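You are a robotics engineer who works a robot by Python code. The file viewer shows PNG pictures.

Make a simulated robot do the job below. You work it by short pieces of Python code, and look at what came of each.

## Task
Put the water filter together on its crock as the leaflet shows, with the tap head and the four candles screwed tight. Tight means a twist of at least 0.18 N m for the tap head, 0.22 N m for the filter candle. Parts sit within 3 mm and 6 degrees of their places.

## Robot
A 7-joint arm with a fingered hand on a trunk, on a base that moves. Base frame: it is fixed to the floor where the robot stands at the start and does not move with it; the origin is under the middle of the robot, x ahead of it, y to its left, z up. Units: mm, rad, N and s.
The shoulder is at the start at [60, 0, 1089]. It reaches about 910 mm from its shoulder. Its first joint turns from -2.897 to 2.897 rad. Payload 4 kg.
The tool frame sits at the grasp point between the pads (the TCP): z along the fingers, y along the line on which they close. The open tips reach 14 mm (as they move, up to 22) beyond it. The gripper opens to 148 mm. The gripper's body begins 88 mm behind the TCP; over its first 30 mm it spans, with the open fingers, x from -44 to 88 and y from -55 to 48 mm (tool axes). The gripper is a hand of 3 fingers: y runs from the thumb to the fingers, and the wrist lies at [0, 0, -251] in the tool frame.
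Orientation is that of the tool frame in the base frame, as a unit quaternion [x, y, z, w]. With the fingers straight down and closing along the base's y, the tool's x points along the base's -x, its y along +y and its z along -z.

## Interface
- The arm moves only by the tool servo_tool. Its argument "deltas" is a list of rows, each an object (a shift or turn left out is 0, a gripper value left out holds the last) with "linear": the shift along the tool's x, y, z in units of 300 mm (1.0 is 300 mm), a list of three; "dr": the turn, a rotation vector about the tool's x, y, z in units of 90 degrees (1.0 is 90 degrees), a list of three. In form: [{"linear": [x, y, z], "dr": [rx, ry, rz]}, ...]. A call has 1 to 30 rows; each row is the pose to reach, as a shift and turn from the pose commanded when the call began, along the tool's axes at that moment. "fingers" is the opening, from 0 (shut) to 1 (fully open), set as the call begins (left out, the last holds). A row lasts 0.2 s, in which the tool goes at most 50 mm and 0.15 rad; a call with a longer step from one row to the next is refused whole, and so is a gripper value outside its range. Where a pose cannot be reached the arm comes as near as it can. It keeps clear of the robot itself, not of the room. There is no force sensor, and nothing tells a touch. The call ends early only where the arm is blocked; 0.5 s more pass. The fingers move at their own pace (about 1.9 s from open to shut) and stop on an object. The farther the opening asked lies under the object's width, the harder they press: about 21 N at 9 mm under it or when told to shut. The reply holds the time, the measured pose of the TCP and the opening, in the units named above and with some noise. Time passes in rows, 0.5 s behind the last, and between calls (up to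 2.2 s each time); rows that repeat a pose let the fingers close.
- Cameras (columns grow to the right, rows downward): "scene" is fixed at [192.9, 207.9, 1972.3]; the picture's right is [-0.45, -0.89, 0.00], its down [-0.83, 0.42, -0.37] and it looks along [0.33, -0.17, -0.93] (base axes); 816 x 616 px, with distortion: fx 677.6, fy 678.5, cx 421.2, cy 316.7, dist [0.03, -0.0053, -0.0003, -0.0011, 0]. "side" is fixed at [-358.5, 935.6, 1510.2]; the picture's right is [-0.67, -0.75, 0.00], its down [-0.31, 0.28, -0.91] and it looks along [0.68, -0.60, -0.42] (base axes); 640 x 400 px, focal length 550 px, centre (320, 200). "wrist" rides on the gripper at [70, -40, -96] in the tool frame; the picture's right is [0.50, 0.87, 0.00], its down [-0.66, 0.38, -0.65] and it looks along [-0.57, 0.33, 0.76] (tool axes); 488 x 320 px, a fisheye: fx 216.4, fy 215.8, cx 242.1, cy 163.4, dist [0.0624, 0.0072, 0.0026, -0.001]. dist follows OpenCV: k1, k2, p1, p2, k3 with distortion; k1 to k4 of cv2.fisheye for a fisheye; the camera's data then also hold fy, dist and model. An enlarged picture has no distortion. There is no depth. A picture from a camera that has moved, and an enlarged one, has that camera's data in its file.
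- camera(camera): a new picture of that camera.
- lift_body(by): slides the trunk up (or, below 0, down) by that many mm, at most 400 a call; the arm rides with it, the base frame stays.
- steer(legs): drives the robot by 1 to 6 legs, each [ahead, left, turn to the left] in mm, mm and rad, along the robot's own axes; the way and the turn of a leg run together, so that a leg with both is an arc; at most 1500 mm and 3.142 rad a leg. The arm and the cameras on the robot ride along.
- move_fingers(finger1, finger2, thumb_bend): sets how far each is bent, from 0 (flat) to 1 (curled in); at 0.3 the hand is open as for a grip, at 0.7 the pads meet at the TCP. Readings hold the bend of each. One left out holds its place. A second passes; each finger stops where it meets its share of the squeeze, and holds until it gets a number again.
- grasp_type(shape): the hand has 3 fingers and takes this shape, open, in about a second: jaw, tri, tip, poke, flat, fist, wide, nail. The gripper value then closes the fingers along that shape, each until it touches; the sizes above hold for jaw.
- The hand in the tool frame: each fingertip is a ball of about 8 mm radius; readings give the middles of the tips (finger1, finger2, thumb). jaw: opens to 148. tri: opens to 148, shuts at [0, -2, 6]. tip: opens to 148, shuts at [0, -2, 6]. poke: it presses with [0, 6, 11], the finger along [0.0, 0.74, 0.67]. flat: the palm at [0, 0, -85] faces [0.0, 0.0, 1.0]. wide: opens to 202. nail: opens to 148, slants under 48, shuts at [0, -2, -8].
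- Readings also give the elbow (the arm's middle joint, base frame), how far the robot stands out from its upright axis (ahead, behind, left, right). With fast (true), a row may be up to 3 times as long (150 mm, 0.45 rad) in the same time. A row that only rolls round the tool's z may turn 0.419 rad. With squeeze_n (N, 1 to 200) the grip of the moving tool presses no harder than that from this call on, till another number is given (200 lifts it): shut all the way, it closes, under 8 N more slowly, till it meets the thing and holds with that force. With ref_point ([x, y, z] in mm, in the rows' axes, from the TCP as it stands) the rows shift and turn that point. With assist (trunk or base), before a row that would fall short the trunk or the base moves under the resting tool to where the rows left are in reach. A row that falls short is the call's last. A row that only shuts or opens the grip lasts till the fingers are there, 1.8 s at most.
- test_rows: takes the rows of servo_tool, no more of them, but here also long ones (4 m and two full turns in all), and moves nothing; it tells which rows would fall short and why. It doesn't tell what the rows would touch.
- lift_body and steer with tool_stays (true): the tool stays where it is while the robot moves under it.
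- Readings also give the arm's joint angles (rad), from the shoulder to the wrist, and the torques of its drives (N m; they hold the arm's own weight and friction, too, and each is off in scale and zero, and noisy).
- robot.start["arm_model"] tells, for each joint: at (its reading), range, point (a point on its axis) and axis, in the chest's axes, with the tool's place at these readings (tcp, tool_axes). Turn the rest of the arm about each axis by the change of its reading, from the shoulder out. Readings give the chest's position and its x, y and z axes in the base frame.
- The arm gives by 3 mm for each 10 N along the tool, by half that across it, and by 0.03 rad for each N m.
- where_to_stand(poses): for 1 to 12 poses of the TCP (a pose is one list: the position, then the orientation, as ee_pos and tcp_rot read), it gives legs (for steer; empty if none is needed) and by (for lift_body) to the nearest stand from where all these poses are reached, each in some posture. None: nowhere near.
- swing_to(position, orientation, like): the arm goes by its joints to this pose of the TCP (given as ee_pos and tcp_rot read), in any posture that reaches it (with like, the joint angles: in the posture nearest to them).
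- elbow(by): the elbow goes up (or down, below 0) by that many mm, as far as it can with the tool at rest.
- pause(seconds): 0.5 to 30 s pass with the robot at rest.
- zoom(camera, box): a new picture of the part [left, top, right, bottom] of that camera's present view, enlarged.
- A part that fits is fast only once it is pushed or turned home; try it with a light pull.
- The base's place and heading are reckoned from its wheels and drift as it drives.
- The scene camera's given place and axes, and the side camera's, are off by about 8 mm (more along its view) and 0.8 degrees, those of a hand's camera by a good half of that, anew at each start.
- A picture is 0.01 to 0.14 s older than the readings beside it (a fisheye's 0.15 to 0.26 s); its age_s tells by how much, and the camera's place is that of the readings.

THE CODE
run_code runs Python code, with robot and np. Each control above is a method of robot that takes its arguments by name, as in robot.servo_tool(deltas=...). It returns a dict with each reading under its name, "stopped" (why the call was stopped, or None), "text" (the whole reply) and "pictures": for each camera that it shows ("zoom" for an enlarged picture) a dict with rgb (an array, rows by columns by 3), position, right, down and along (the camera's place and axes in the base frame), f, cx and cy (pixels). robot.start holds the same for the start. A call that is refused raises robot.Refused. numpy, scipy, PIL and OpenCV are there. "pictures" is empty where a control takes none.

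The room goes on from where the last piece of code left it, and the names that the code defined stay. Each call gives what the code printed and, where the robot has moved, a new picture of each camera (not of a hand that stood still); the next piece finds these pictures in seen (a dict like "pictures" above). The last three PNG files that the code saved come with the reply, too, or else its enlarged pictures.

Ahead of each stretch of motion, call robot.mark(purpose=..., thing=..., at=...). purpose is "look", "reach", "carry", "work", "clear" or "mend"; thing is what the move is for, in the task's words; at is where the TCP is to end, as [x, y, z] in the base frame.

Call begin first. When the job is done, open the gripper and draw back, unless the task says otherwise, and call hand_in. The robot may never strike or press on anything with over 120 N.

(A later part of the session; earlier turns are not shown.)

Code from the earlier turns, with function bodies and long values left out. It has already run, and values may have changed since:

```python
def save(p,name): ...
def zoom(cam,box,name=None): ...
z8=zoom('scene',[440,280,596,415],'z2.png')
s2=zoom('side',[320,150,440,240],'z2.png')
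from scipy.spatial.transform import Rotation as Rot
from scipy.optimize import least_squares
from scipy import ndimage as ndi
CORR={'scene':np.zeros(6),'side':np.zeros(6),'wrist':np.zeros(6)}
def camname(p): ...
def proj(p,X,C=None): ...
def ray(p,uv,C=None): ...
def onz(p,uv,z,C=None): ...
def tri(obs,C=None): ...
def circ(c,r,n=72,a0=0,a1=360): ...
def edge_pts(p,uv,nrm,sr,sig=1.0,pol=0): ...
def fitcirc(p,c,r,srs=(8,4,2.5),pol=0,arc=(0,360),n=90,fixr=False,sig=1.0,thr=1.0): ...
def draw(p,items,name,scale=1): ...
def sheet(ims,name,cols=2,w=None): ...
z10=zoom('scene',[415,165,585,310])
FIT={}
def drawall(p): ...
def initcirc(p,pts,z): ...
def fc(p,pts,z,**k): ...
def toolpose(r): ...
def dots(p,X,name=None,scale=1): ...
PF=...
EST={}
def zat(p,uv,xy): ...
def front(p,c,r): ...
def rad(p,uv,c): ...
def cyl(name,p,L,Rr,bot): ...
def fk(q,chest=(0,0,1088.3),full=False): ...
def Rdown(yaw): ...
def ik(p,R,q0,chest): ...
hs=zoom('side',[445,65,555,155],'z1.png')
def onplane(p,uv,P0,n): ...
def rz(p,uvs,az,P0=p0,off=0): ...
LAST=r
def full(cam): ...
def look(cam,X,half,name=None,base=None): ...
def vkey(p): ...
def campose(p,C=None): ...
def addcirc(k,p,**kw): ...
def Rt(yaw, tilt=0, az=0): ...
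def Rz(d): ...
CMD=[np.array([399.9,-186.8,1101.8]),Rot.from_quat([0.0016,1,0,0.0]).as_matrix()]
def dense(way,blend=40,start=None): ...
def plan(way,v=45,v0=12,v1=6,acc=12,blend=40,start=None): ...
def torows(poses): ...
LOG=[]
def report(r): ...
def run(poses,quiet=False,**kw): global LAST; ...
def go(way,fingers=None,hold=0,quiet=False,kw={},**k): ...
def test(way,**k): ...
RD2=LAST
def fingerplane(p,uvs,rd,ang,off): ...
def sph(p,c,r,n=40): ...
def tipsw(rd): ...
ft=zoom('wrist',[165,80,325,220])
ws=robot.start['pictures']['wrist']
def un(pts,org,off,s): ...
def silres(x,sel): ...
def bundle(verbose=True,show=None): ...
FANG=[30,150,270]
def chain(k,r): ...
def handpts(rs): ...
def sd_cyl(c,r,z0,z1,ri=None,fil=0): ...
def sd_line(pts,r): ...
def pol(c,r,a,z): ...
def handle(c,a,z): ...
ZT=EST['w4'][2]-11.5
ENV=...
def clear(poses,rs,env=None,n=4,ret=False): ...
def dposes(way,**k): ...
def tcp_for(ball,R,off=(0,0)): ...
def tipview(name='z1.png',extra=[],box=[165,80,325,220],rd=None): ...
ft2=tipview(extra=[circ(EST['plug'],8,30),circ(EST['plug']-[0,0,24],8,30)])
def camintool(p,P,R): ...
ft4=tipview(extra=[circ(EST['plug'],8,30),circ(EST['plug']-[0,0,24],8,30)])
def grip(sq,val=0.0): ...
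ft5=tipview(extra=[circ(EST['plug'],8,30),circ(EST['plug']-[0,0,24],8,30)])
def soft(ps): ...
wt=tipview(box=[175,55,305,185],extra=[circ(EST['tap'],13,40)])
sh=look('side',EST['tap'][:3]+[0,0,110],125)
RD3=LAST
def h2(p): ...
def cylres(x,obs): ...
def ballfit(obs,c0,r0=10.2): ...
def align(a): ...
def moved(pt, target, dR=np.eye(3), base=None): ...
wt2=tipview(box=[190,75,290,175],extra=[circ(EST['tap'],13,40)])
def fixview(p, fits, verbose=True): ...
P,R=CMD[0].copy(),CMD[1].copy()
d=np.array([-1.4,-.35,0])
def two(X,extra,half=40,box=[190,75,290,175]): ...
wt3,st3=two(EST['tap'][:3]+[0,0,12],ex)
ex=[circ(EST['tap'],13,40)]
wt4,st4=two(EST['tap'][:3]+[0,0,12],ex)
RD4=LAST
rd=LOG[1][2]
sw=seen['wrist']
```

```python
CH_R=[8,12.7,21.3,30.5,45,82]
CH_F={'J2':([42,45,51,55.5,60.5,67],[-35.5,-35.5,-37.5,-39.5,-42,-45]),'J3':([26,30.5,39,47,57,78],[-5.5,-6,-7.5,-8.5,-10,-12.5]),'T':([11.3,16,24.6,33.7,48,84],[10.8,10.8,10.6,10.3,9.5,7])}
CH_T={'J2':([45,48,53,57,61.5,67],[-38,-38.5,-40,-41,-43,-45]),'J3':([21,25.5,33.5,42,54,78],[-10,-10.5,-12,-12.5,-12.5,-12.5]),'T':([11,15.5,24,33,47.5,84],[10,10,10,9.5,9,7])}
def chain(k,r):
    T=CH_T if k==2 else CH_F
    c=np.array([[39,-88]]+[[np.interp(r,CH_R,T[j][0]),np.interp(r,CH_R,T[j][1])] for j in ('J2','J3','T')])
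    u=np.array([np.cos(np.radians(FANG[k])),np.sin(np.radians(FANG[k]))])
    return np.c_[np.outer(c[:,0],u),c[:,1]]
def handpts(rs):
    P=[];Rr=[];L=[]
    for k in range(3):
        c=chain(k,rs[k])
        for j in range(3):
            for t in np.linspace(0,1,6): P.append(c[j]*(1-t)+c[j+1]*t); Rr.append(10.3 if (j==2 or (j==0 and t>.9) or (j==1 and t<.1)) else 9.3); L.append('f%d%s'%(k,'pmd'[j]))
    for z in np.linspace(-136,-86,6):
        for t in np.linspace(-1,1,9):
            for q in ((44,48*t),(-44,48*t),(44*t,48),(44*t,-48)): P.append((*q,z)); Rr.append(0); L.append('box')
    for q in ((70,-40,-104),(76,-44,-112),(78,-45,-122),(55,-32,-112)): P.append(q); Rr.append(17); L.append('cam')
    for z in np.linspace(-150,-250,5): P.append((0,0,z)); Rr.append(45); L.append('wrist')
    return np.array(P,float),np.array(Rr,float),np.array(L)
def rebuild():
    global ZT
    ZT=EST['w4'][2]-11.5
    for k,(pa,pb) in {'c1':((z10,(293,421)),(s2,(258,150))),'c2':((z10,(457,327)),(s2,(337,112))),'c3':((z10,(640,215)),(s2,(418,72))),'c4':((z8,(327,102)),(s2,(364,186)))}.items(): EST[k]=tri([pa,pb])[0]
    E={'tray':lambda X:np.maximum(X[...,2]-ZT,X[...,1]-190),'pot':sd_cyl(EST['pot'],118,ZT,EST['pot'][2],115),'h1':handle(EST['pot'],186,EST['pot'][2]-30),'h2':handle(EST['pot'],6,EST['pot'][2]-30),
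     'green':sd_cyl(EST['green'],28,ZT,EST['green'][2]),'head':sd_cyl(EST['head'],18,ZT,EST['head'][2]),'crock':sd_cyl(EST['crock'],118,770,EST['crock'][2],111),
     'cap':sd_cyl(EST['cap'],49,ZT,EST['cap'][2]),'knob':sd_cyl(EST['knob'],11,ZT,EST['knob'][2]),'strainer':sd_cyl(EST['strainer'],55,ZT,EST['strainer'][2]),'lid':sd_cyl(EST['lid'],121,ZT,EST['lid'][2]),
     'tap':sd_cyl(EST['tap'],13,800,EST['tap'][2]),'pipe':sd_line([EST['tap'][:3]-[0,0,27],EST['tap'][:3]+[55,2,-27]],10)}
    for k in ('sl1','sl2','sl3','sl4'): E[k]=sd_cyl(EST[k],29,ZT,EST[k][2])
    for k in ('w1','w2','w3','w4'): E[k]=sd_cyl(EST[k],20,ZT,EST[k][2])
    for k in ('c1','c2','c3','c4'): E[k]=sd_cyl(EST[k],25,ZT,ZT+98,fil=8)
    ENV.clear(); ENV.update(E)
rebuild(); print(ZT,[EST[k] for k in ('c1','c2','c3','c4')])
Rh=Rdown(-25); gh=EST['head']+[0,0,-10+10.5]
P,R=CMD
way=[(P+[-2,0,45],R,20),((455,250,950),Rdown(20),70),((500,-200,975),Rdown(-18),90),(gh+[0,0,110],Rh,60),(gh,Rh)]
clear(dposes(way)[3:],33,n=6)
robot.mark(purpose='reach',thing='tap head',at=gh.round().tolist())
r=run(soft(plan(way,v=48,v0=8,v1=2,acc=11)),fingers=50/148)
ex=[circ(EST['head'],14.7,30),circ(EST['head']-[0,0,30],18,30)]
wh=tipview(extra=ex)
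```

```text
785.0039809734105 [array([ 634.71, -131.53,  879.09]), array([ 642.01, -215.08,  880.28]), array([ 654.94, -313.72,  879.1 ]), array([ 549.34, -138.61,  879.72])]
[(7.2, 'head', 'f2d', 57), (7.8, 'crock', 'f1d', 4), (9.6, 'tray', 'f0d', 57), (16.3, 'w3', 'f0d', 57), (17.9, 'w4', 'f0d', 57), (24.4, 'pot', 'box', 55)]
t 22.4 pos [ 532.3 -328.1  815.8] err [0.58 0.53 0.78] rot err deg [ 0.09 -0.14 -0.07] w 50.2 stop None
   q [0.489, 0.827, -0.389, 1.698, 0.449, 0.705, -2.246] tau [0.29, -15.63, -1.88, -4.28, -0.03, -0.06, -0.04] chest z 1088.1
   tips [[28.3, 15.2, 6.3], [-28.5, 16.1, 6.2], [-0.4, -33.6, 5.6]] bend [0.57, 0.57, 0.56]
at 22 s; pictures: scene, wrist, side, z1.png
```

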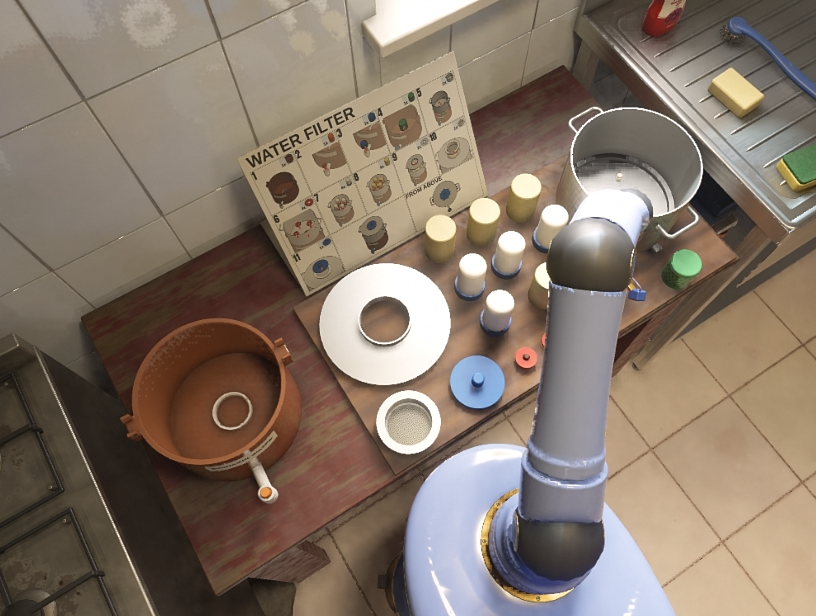

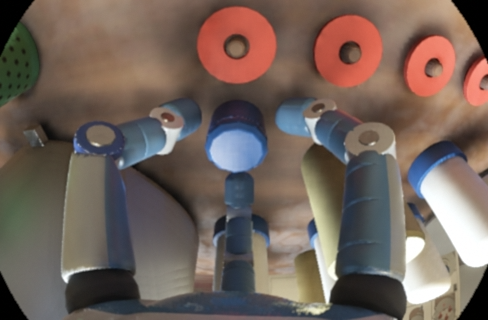

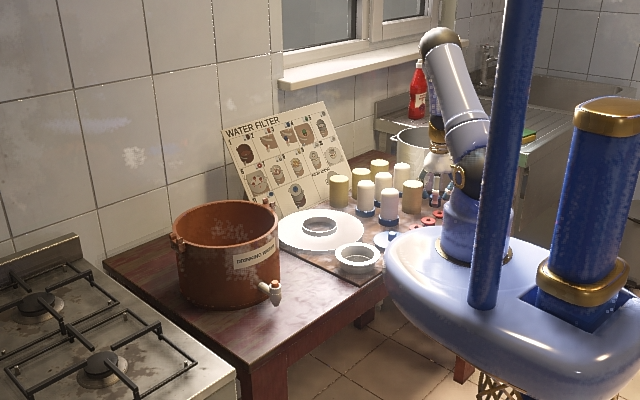

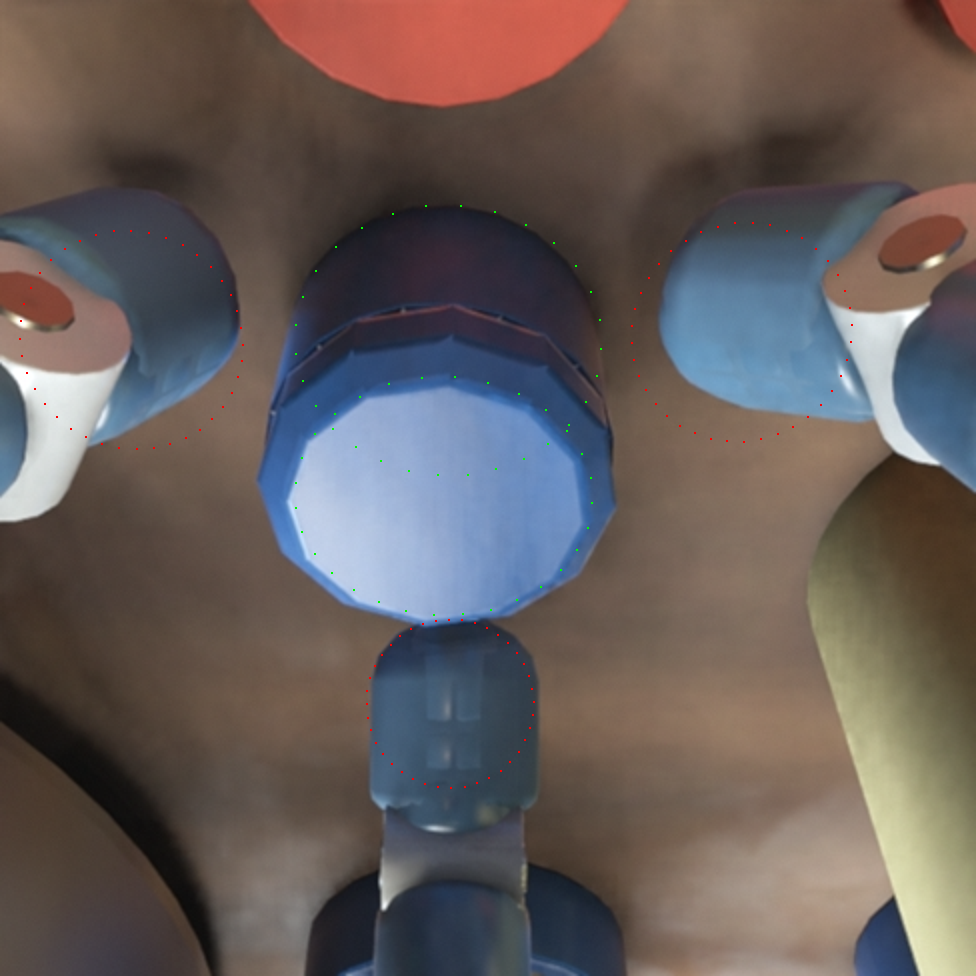

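```python
wf=full('wrist')
for k,h in (('w4',27),('w3',27),('w2',27)):
    p=look('wrist',EST[k],h,base=wf); FIT[k].append(addcirc(k,p,srs=(24,12,4,2.5),thr=2))
fh=fc(wh,h2([(289,500),(583,505),(445,385),(440,621)]),EST['head'][2],srs=(2,2),thr=2); print('head top',fh['c'],fh['r'])
PF['head'].append((wh,proj(wh,fh['c']),1.5))
bundle(show=['w4','head','tap','crock','green','pot'])
rebuild()
views=[(ws,robot.start),(ft,RD2),(ft2,LOG[1][2]),(ft4,LOG[2][2]),(ft5,LOG[3][2]),(wt,RD3),(wt2,LOG[5][2]),(wt3,LOG[6][2]),(wt4,LOG[7][2]),(wh,LAST)]
T=np.array([camintool(p,*toolpose(rd))[0] for p,rd in views]); print(T, T.mean(0),T.std(0))
A=Rot.from_matrix([camintool(p,*toolpose(rd))[1] for p,rd in views]); print(A.mean().as_matrix().T.round(4).tolist(),np.degrees((A*A.mean().inv()).as_rotvec().std(0)))
```

```text
w4 wrist d [ 0.39 -0.38] dr 0.08 frac 1.0 rms 0.5
w3 wrist d [ 0.5  -0.08] dr 0.12 frac 1.0 rms 0.54
w2 wrist d [0.59 0.28] dr 0.12 frac 1.0 rms 0.5
head top [ 532.85 -329.36  814.52] 14.473565355504142
cost 64.7 wrist offset in tool [-5.91  4.61  1.5 ]
scene [ 5.58  1.   12.81] [ 0.72  0.29 -0.07] sd [1.81 2.2  1.38] [0.1  0.08 0.08]
side [2.57 5.24 3.07] [-0.09 -0.02  0.17] sd [1.93 1.42 2.16] [0.05 0.08 0.06]
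wrist [1.03 4.64 5.99] [ 0.65 -0.22 -0.26] sd [0.54 0.53 0.46] [0.09 0.1  0.09]
w4 [ 478.65 -333.24  796.69   19.88] [0.78 0.62 0.44 0.04]
pot [ 664.12 -477.83  934.38  118.06] [1.08 0.94 0.53 0.22]
crock [608.92 355.32 934.54 117.88] [1.09 1.12 0.61 0.24]
tap [440.92 348.13 842.7   12.98] [0.88 0.97 0.62 0.07]
head [ 531.88 -328.99  814.7 ] [0.94 0.7  0.69]
green [ 475.7  -494.42  846.34] [1.18 1.47 1.63]
[[ 69.89 -39.2  -96.26]
 [ 71.18 -39.97 -97.45]
 [ 71.41 -39.48 -96.44]
 [ 70.3  -40.68 -97.87]
 [ 70.38 -40.62 -97.89]
 [ 69.85 -38.43 -95.71]
 [ 70.36 -39.61 -96.55]
 [ 67.89 -38.95 -96.53]
 [ 69.65 -39.32 -98.08]
 [ 70.72 -39.21 -96.6 ]] [ 70.16 -39.55 -96.94] [0.93 0.67 0.77]
[[0.5006, 0.8657, 0.0001], [-0.6551, 0.3789, -0.6537], [-0.5659, 0.3272, 0.7567]] [0.06 0.06 0.06]
at 22 s; pictures: 098_zoom.png, 099_zoom.png, 100_zoom.png
```

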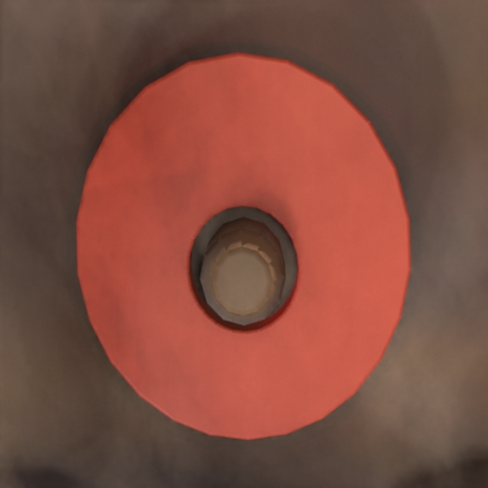

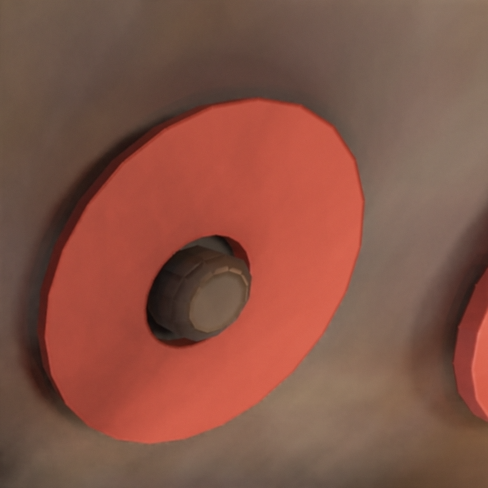

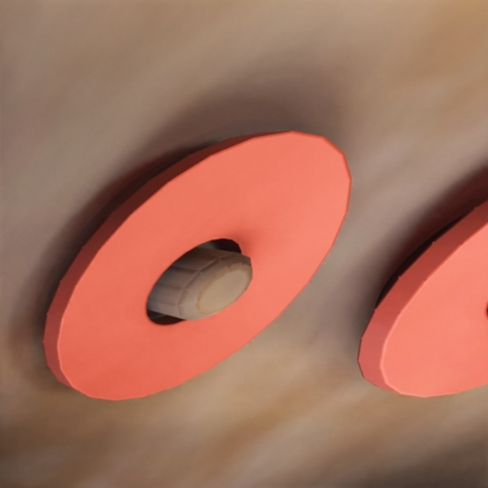

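```python
CT=np.array([69.9,-40.0,-96.5]); CR=A.mean().as_matrix()
def actual(p=None):
    p=p or full('wrist'); campose(p); R=p['_R']@CR.T
    return np.array(p['position'])-R@CT,R
for p,i in ((ft,0),(ft2,1),(ft4,2),(ft5,3),(wt,4),(wt2,5),(wt3,6),(wt4,7),(wh,8)):
    P,R=actual(p); print(i,P-LOG[i][0],np.degrees(Rot.from_matrix(R@LOG[i][1].T).as_rotvec()),'corr',CORR.get(p['_k'],np.zeros(6))[:3])
def rawfix(p):
    campose(p); return CORR.get(p['_k'],np.zeros(6))[:3]
P,R=actual(wh); c=onz(wh,PF['head'][-1][1],EST['head'][2]); d=c-rawfix(wh)-P; print('head - tcp',d)
```

```text
0 [-1.31  0.39  0.22] [ 0.09 -0.03  0.06] corr [ 0.3   0.31 -0.43]
1 [-0.37  0.75  0.09] [ 0.08 -0.1   0.22] corr [-0.26 -0.39  0.85]
2 [-2.81  1.09  0.61] [-0.05 -0.13  0.15] corr [0. 0. 0.]
3 [-2.72  0.97  0.21] [-0.06 -0.12  0.15] corr [0. 0. 0.]
4 [-2.05  1.67 -0.91] [ 0.06 -0.15  0.  ] corr [0.08 0.2  0.15]
5 [-1.05  1.6   2.1 ] [0.08 0.02 0.09] corr [-0.44 -0.69 -0.31]
6 [-0.57  2.39  1.99] [ 0.1  -0.04  0.11] corr [0. 0. 0.]
7 [-1.27  1.54  1.07] [-0.01  0.04  0.01] corr [0. 0. 0.]
8 [0.36 1.55 1.03] [ 0.19 -0.23 -0.22] corr [-0.1   0.3  -0.32]
head - tcp [ 0.11 -2.33 -1.03]
at 22 s; pictures: none, as the robot has not moved
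```

```python
CMD[0]=CMD[0]+np.array([-0.8,1.0,0.5])
def close(trim=(0,0,0),sq=7,n=5,**k):
    P,R=CMD[0]+np.array(trim,float),CMD[1].copy()
    return run([(P,R)]*n,fingers=0.0,squeeze_n=sq,**k)
r=close((0.1,-1.9,0),7.5,4)
ex=[circ(EST['head'],14.5,30),circ(EST['head']-[0,0,30],18,30)]
wh2=tipview(extra=ex)
```

```text
t 23.7 pos [ 530.9 -329.5  815.2] err [-0.12  0.03 -0.32] rot err deg [ 0.    0.   -0.07] w 31.6 stop None
   q [0.492, 0.827, -0.387, 1.696, 0.449, 0.705, -2.248] tau [0.14, -15.2, -1.93, -4.39, -0.01, -0.03, 0.0] chest z 1088.1
   tips [[19.3, 10.4, 6.0], [-22.1, 11.9, 6.1], [0.0, -23.3, 6.1]] bend [0.62, 0.61, 0.62]
at 24 s; pictures: scene, wrist, side, z1.png
```

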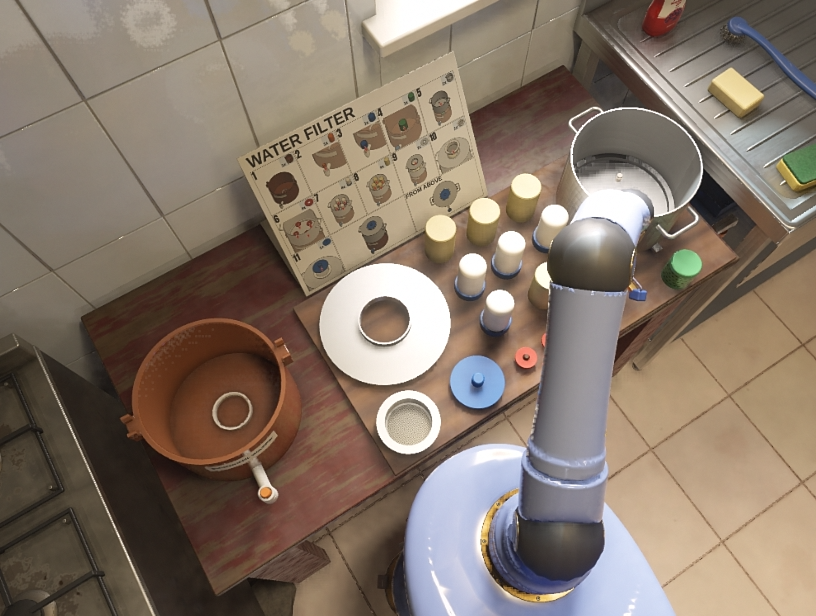

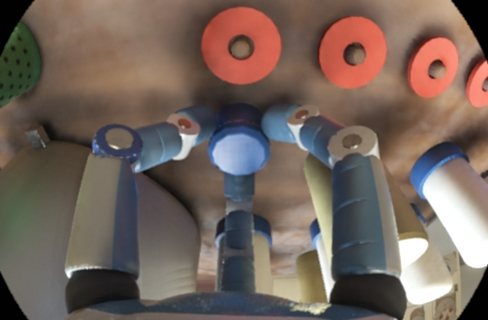

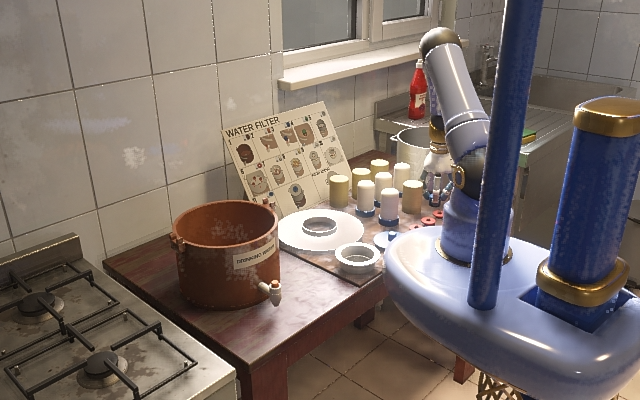

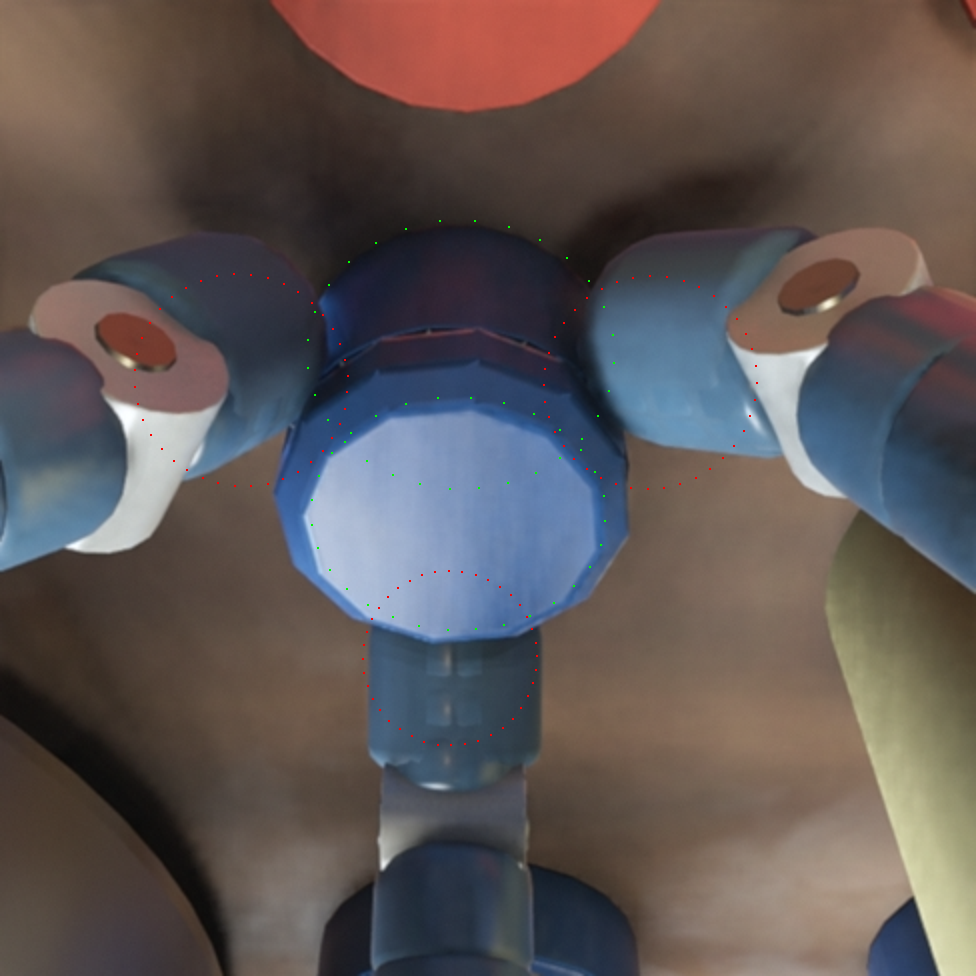

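```python
def drop(*ks):
    for k in ks: ENV.pop(k,None); GONE.add(k)
GONE=set(); drop('head')
P,R=CMD[0].copy(),CMD[1].copy(); tap=EST['tap'][:3].copy()
R1=Rdown(52); hov=tap+[0,0,56]
way=[(P+[0,0,105],R,50),((490,-150,975),Rdown(-5),90),((440,250,965),Rdown(40),70),(hov+[-3,-5,30],R1,25),(hov,R1)]
clear(dposes(way),23.5,n=5)
clear([(tap+[0,0,16],Rdown(y)) for y in (52,)],23.5); clear([(tap+[0,0,16],Rdown(y)) for y in (12,)],23.5)
robot.mark(purpose='carry',thing='tap head',at=(tap+[0,0,20]).round().tolist())
r=run(soft(plan(way,v=48,v0=6,v1=2,acc=11)),fingers=0.0,squeeze_n=12)
ex=[circ(EST['tap'],13,40),(circ(tap+[0,0,25],18,30),(0,255,255)),(circ(tap+[0,0,55],14.5,30),(0,255,255))]
wh3,sh3=two(tap+[0,0,28],ex,50,[175,60,305,190])
```

```text
[(4.2, 'crock', 'f2p', 60), (9.5, 'tray', 'f0d', 0), (16.1, 'w4', 'f0d', 0), (22.6, 'w3', 'f0d', 0), (24.5, 'pot', 'box', 0)]
[(3.5, 'crock', 'f2p', 0), (4.2, 'tap', 'f2d', 0), (16.9, 'pipe', 'f2d', 0), (114.6, 'tray', 'f2p', 0)]
[(3.9, 'crock', 'f1p', 0), (4.2, 'tap', 'f2d', 0), (16.4, 'pipe', 'f1d', 0), (99.7, 'tray', 'f2m', 0)]
t 28.5 pos [440.9 348.7 898.3] err [-0.02  0.57 -0.4 ] rot err deg [ 0.1   0.05 -0.05] w 31.7 stop None
   q [-0.757, 0.478, 0.187, 1.962, -0.131, 0.712, -1.461] tau [0.65, -12.03, 0.59, -4.44, -0.1, -0.01, -0.05] chest z 1087.9
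   tips [[19.3, 9.9, 6.6], [-20.9, 11.8, 4.8], [-0.1, -21.7, 6.0]] bend [0.63, 0.62, 0.62]
at 29 s; pictures: scene, wrist, side, z1.png, z2.png
```

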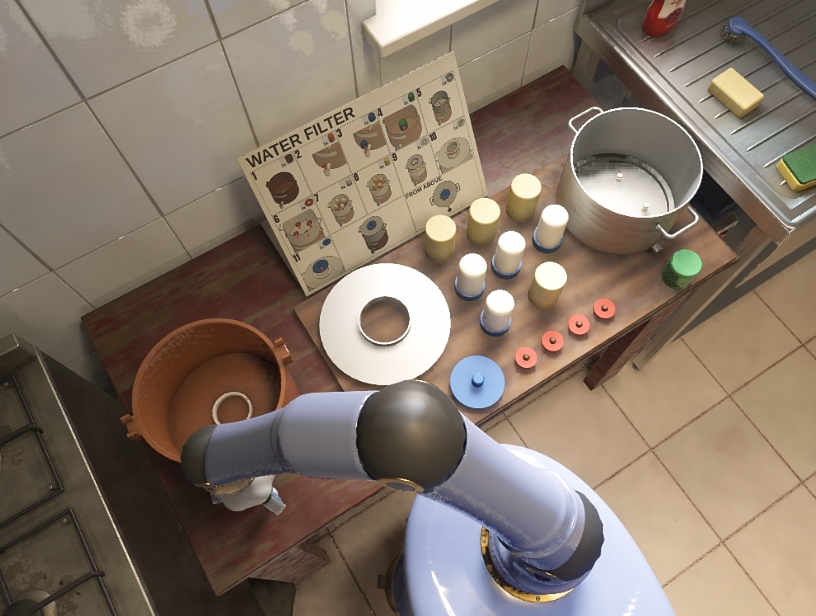

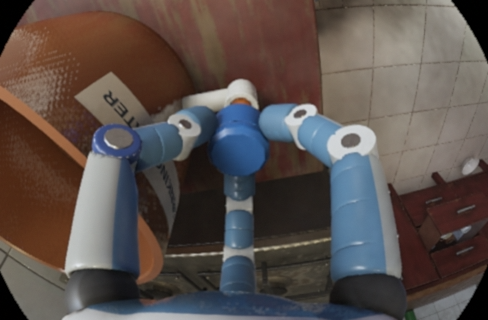

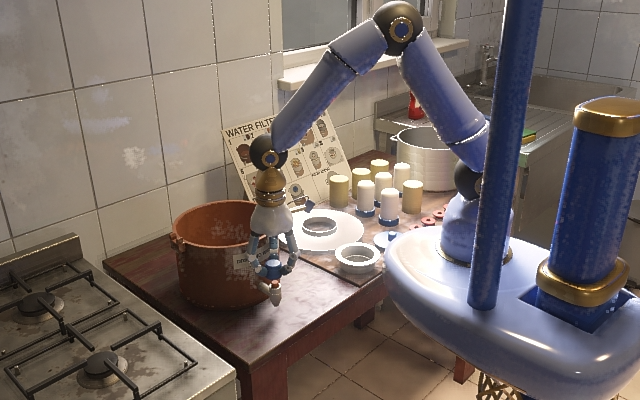

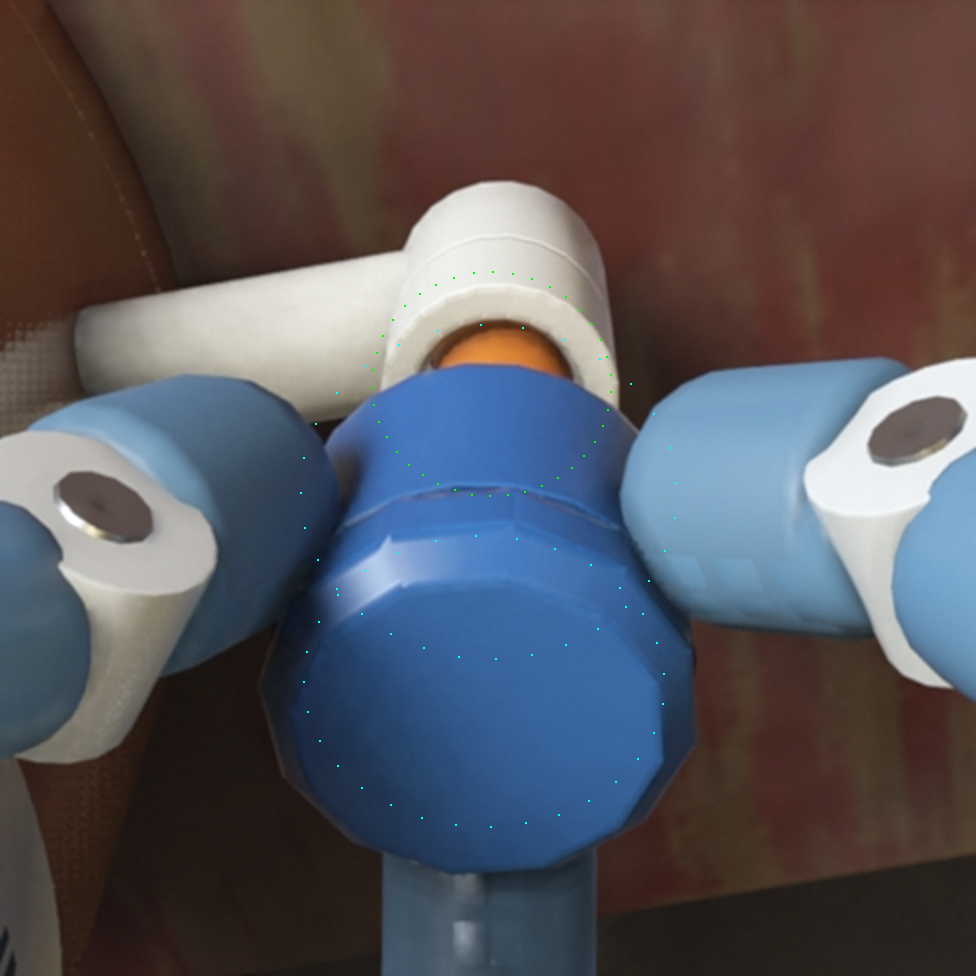

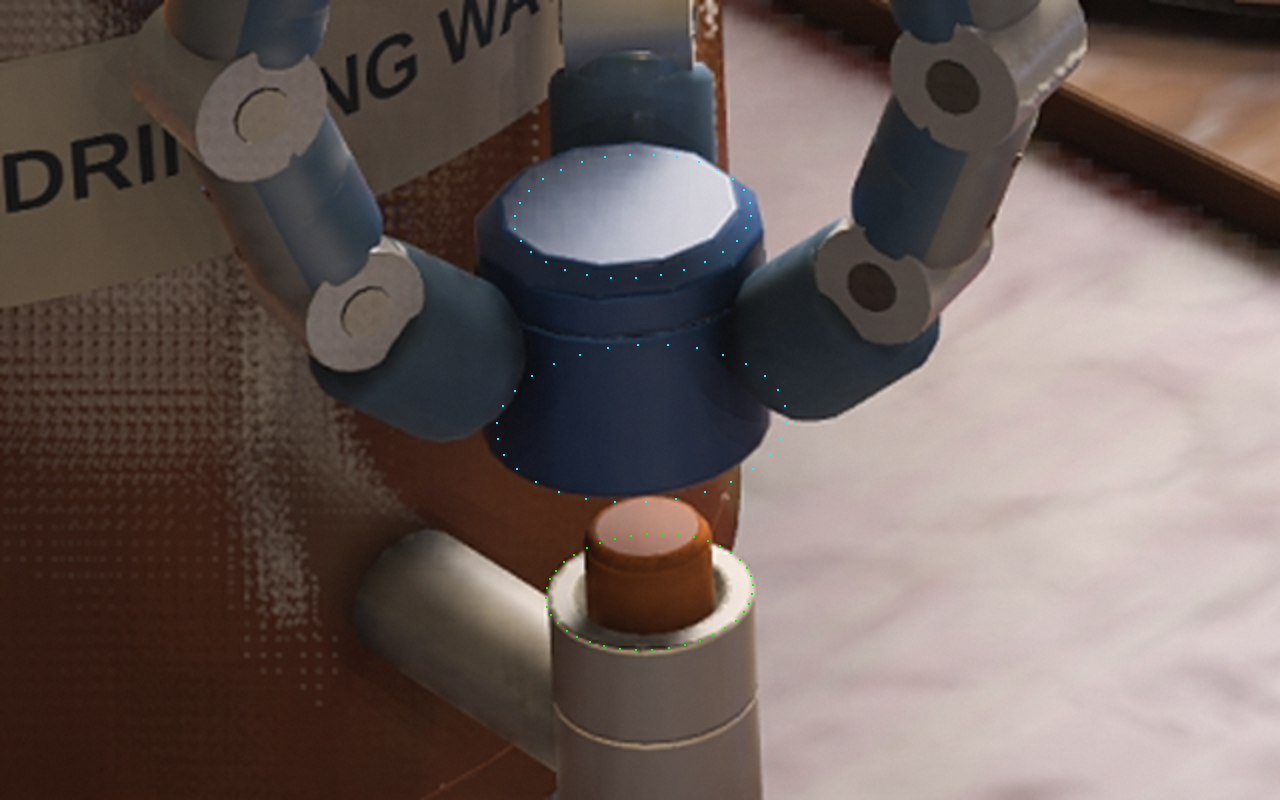

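```python
fixview(wh3,[(dict(p=wh3,E=h2([(385,365),(402,320),(445,294),(500,283),(560,298),(600,335),(617,385)])),EST['tap'])])
def cylfit(obs,top0,r0,h0,sr=.5,sh=1.0,cham=0.0,rtop=None):
    def f(x):
        c=x[:3]; a=np.array([x[3],x[4],1]); a/=np.linalg.norm(a); R=[]
        for p,kind,uv in obs:
            o,d=ray(p,h2(uv))
            if kind=='side':
                n=np.cross(d,a); n/=np.linalg.norm(n,axis=1)[:,None]; R.append(np.abs(n@(c-o))-x[5])
            elif kind=='bot':
                b=c-a*x[6]; X=o+d*(((b-o)@a)/(d@a))[:,None]; R.append((np.linalg.norm(X-b,axis=1)-x[5]+cham)*.7)
            elif kind=='rim':
                X=o+d*(((c-o)@a)/(d@a))[:,None]; R.append((np.linalg.norm(X-c,axis=1)-x[7])*.7)
            else: R.append(np.cross(d[0],c-o))
        R.append([(x[6]-h0)*.2/sh,(x[5]-r0)*.2/sr,(x[7]-(rtop or r0))*.1]); return np.concatenate(R)
    s=least_squares(f,[*top0,0,0,r0,h0,rtop or r0]); x=s.x; a=np.array([x[3],x[4],1]); a/=np.linalg.norm(a)
    print('top',x[:3],'tilt deg',np.degrees(x[3:5]),'r,h',x[5:],'rms',round(np.sqrt(np.mean(s.fun**2)),2))
    return x[:3],x[:3]-a*x[6],a
obs=[(wh3,'rim',[(405,586),(505,581),(597,612),(660,675),(663,757),(290,702),(330,630)]),(wh3,'side',[(262,685),(695,700)]),(wh3,'bot',[(330,432),(400,380),(487,363),(575,378),(635,425)]),
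(sh3,'rim',[(503,195),(527,166),(580,147),(640,143),(697,155),(733,180),(739,211),(713,241),(660,261),(597,263),(541,249),(507,224)]),(sh3,'side',[(476,240),(764,235),(484,430),(769,420)]),(sh3,'bot',[(520,470),(575,490),(630,495),(690,485),(740,462)])]
top,bot,a=cylfit(obs,tap+[0,0,55],18,30,rtop=14.7); print('bottom - tap',bot-tap)
```

```text
view fix [ 0.51 -0.83 -0.31] [-0.03 -0.02 -0.01]
top [442.02 349.17 899.53] tilt deg [ 0.12 -0.99] r,h [17.63 30.93 14.65] rms 0.21
bottom - tap [ 1.04  1.58 25.9 ]
at 29 s; pictures: none, as the robot has not moved
```

```python
dR=align(a); t1=moved(bot,tap+[0,0,13],dR); t2=moved(bot,tap+[0,0,-5],dR)
HB=CMD[1].T@(bot-CMD[0])   # the head's mouth in the (commanded) tool frame
r=run(soft(plan([(*t1,5),t2],v=7,v0=4,v1=1.5,acc=3)))
ex=[circ(EST['tap'],13,40),(circ(tap+[0,0,-5],17.7,30),(0,255,255)),(circ(tap+[0,0,25.5],14.6,30),(0,255,255))]
wh4,sh4=two(tap+[0,0,5],ex,45,[175,60,305,190])
```

```text
t 30.0 pos [439.3 346.5 868.4] err [-0.51 -0.58  0.58] rot err deg [0.38 0.08 0.05] w 31.5 stop None
   q [-0.777, 0.543, 0.169, 1.974, -0.162, 0.644, -1.429] tau [-0.3, -12.51, 0.54, -4.36, -0.15, -0.15, 0.03] chest z 1087.8
   tips [[18.9, 10.4, 4.9], [-20.9, 11.8, 4.8], [0.0, -23.1, 6.3]] bend [0.63, 0.62, 0.62]
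at 30 s; pictures: scene, wrist, side, z1.png, z2.png
```

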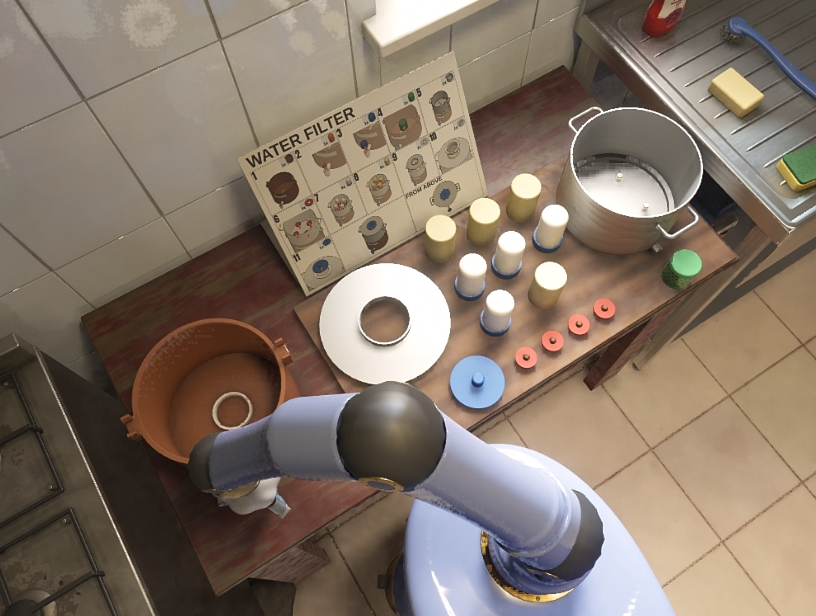

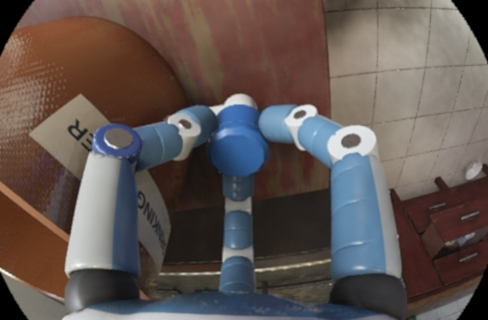

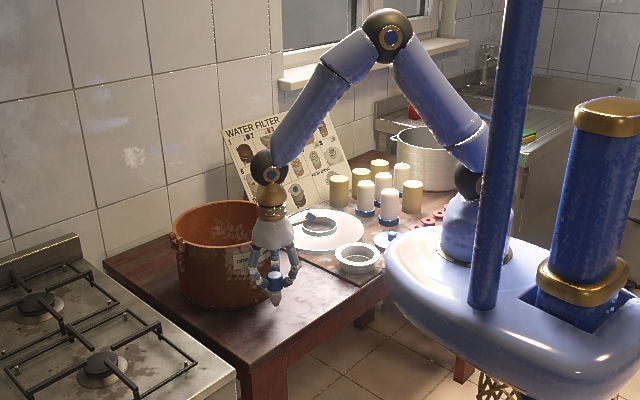

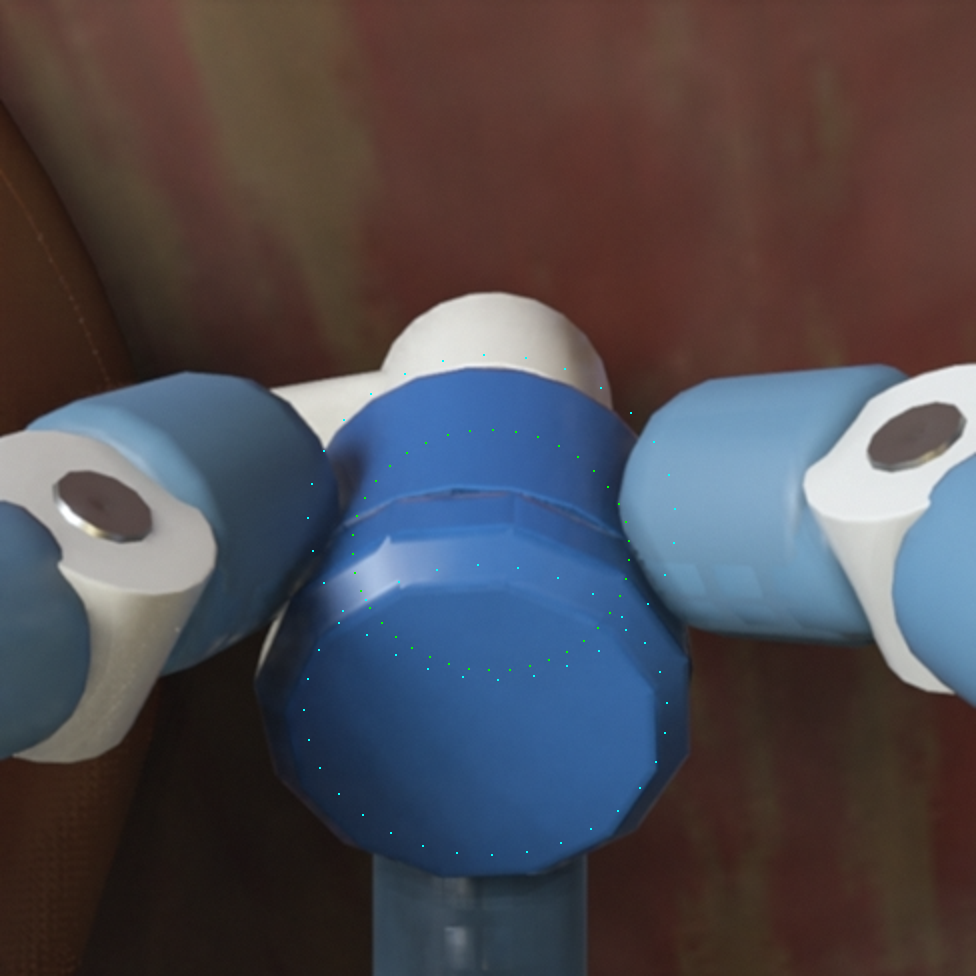

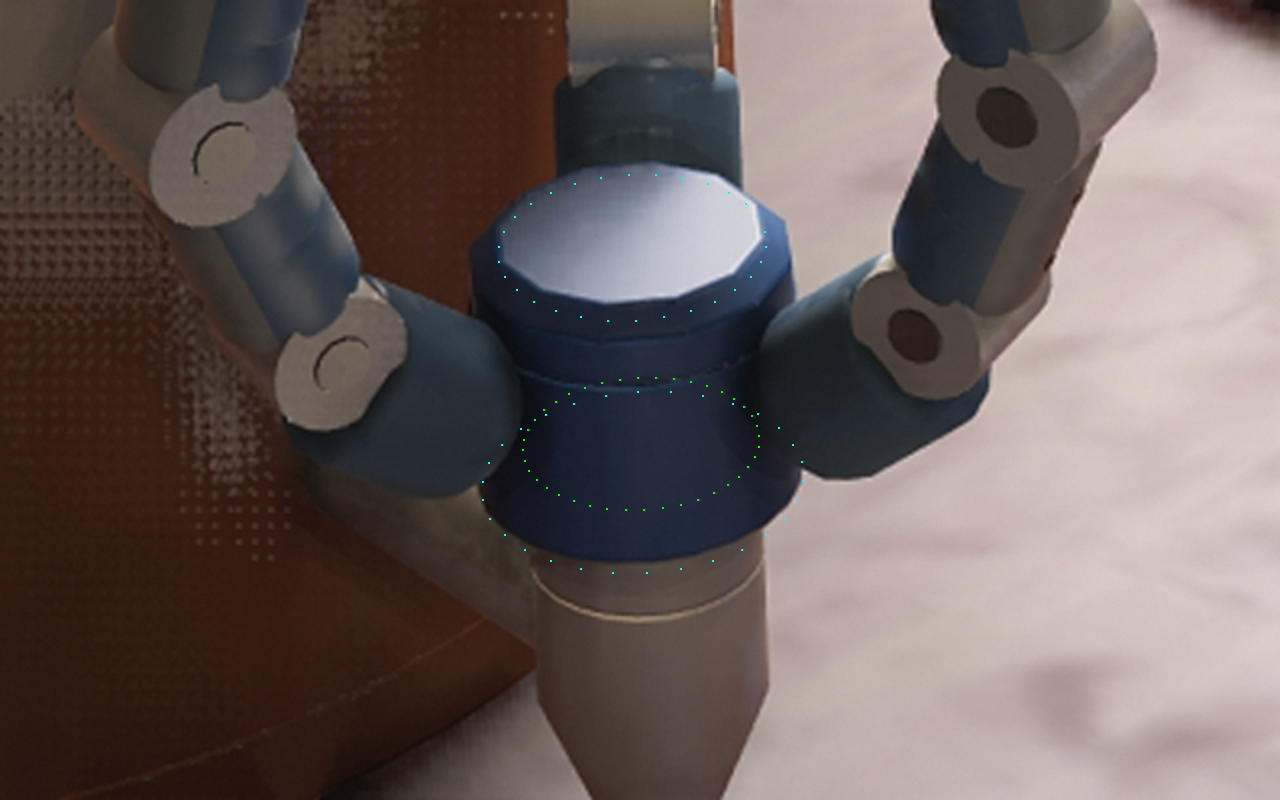

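```python
def headz(p):
    # height of the head's top face over the tap's rim, from its bright facet in a side enlargement
    im=p['rgb'].astype(float); uv=proj(p,circ(tap+[0,0,22],22,30)); 
    m=(im.sum(2)>330)&(im[...,2]>im[...,0]+8); lab,n=ndi.label(ndi.binary_opening(m,iterations=2))
    c=proj(p,tap+[0,0,20]); best=max(range(1,n+1),key=lambda i:(lab==i).sum()*(abs(ndi.center_of_mass(lab==i)[1]-c[0])<40))
    yy,xx=np.nonzero(lab==best); return zat(p,(xx.mean(),yy.mean()),tap)-tap[2]
print(headz(sh4))
P,R=CMD[0].copy(),CMD[1].copy()
r=run([(P+[0,0,-d],R) for d in (2,4,5.5,6)])
ex=[circ(EST['tap'],13,40)]
wh5,sh5=two(tap+[0,0,5],ex,45,[175,60,305,190]); print(headz(sh5))
```

```text
26.3794037289814
t 31.0 pos [441.2 346.7 865.8] err [ 1.39 -0.38  3.98] rot err deg [ 0.02  0.03 -0.05] w 33.3 stop None
   q [-0.782, 0.553, 0.168, 1.969, -0.166, 0.646, -1.422] tau [-0.46, -9.18, 0.45, -2.54, -0.06, -0.28, 0.01] chest z 1088.0
   tips [[18.9, 10.4, 4.9], [-21.3, 11.5, 4.0], [0.0, -22.6, 5.2]] bend [0.63, 0.62, 0.62]
25.110935873994094
at 31 s; pictures: scene, wrist, side, z1.png, z2.png
```

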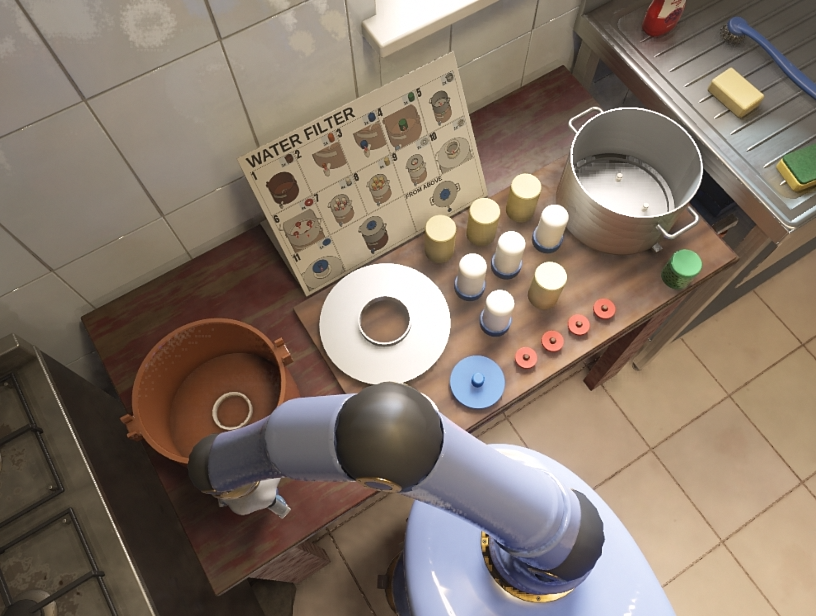

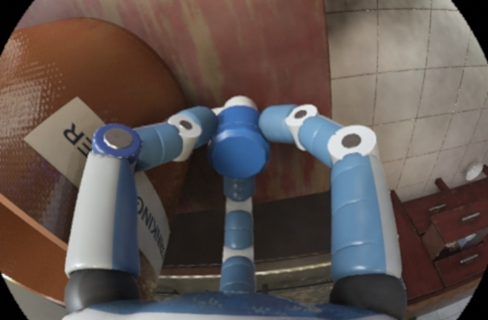

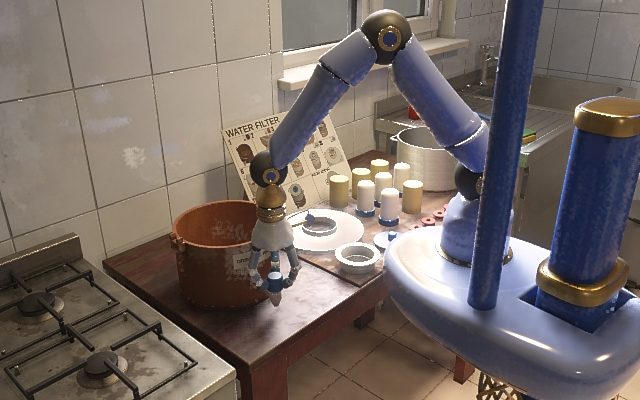

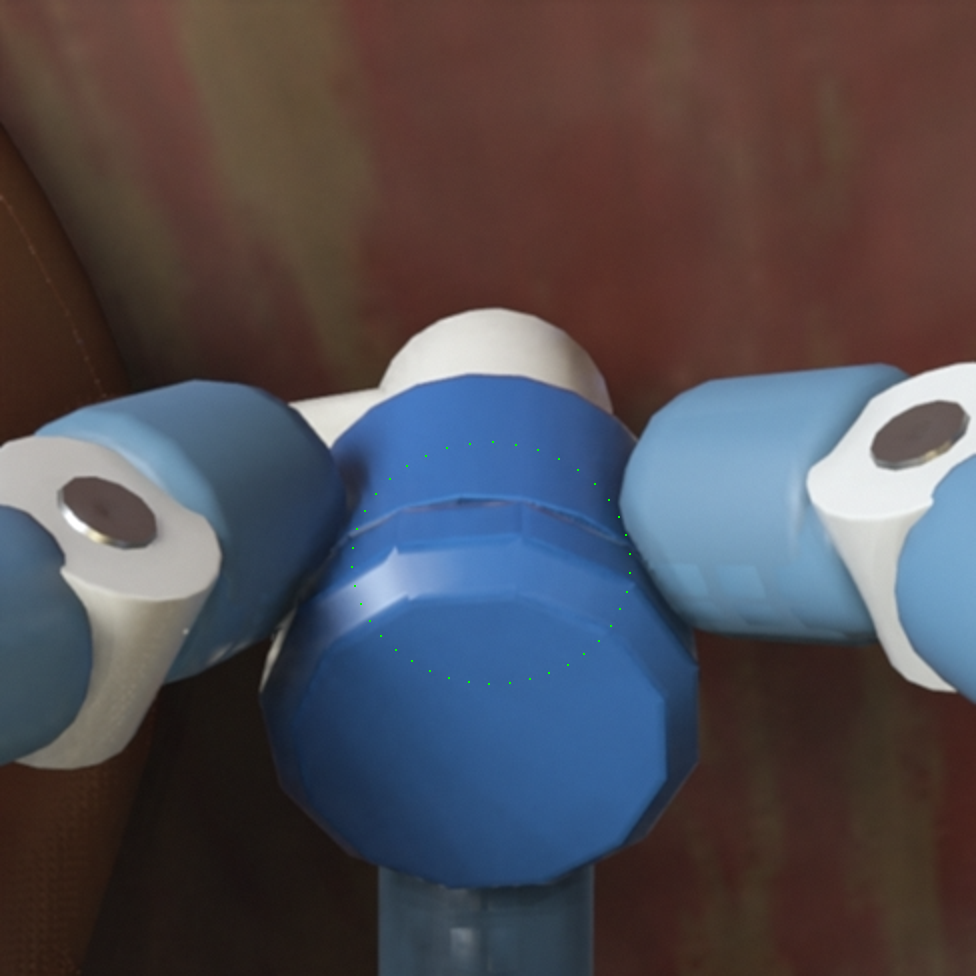

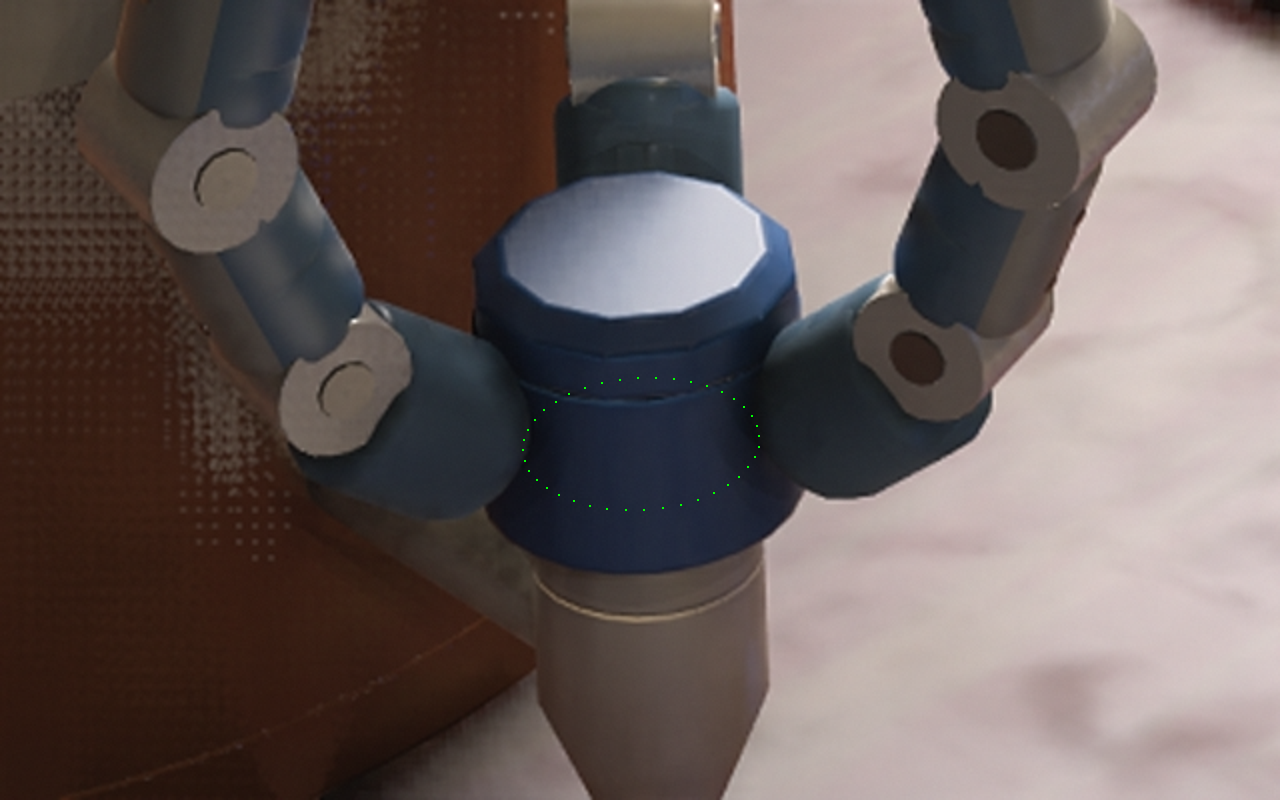

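```python
def twistposes(deg,c,dz=0,step=8.0,base=None,ease=True):
    P,R=base or CMD; n=int(np.ceil(abs(deg)/step))
    if ease:
        n+=1; w=np.ones(n); w[0]=w[-1]=.5; f=np.cumsum(w)/w.sum()
    else: f=np.arange(1,n+1)/n
    c=np.array([c[0],c[1],0.])
    return [(c+Rz(deg*t)@(P-c)+[0,0,dz*t],Rz(deg*t)@R) for t in f]
axis=(CMD[0]+CMD[1]@HB)[:2]
robot.mark(purpose='work',thing='tap head',at=CMD[0].round().tolist())
ps=twistposes(-40,axis,dz=0.5); clear([(p+[0,0,3.5],R) for p,R in ps],23.5)
r=run(ps)
wh6,sh6=two(tap+[0,0,5],ex,45,[175,60,305,190]); print(headz(sh6))
```

```text
[(5.2, 'crock', 'f1p', 5), (6.7, 'tap', 'f1d', 0), (22.4, 'pipe', 'f1d', 5), (103.6, 'tray', 'f2m', 5)]
t 32.6 pos [439.  347.8 865. ] err [-0.39 -0.23  2.68] rot err deg [-0.03  0.06 -0.07] w 33.3 stop None
   q [-0.902, 0.55, 0.016, 1.963, -0.016, 0.646, -0.855] tau [-0.25, -9.63, 0.25, -3.45, 0.1, -0.28, -0.01] chest z 1087.9
   tips [[19.4, 9.5, 4.9], [-21.3, 11.5, 4.0], [0.0, -22.6, 5.2]] bend [0.63, 0.62, 0.61]
25.488807025117808
at 33 s; pictures: scene, wrist, side, z1.png, z2.png
```

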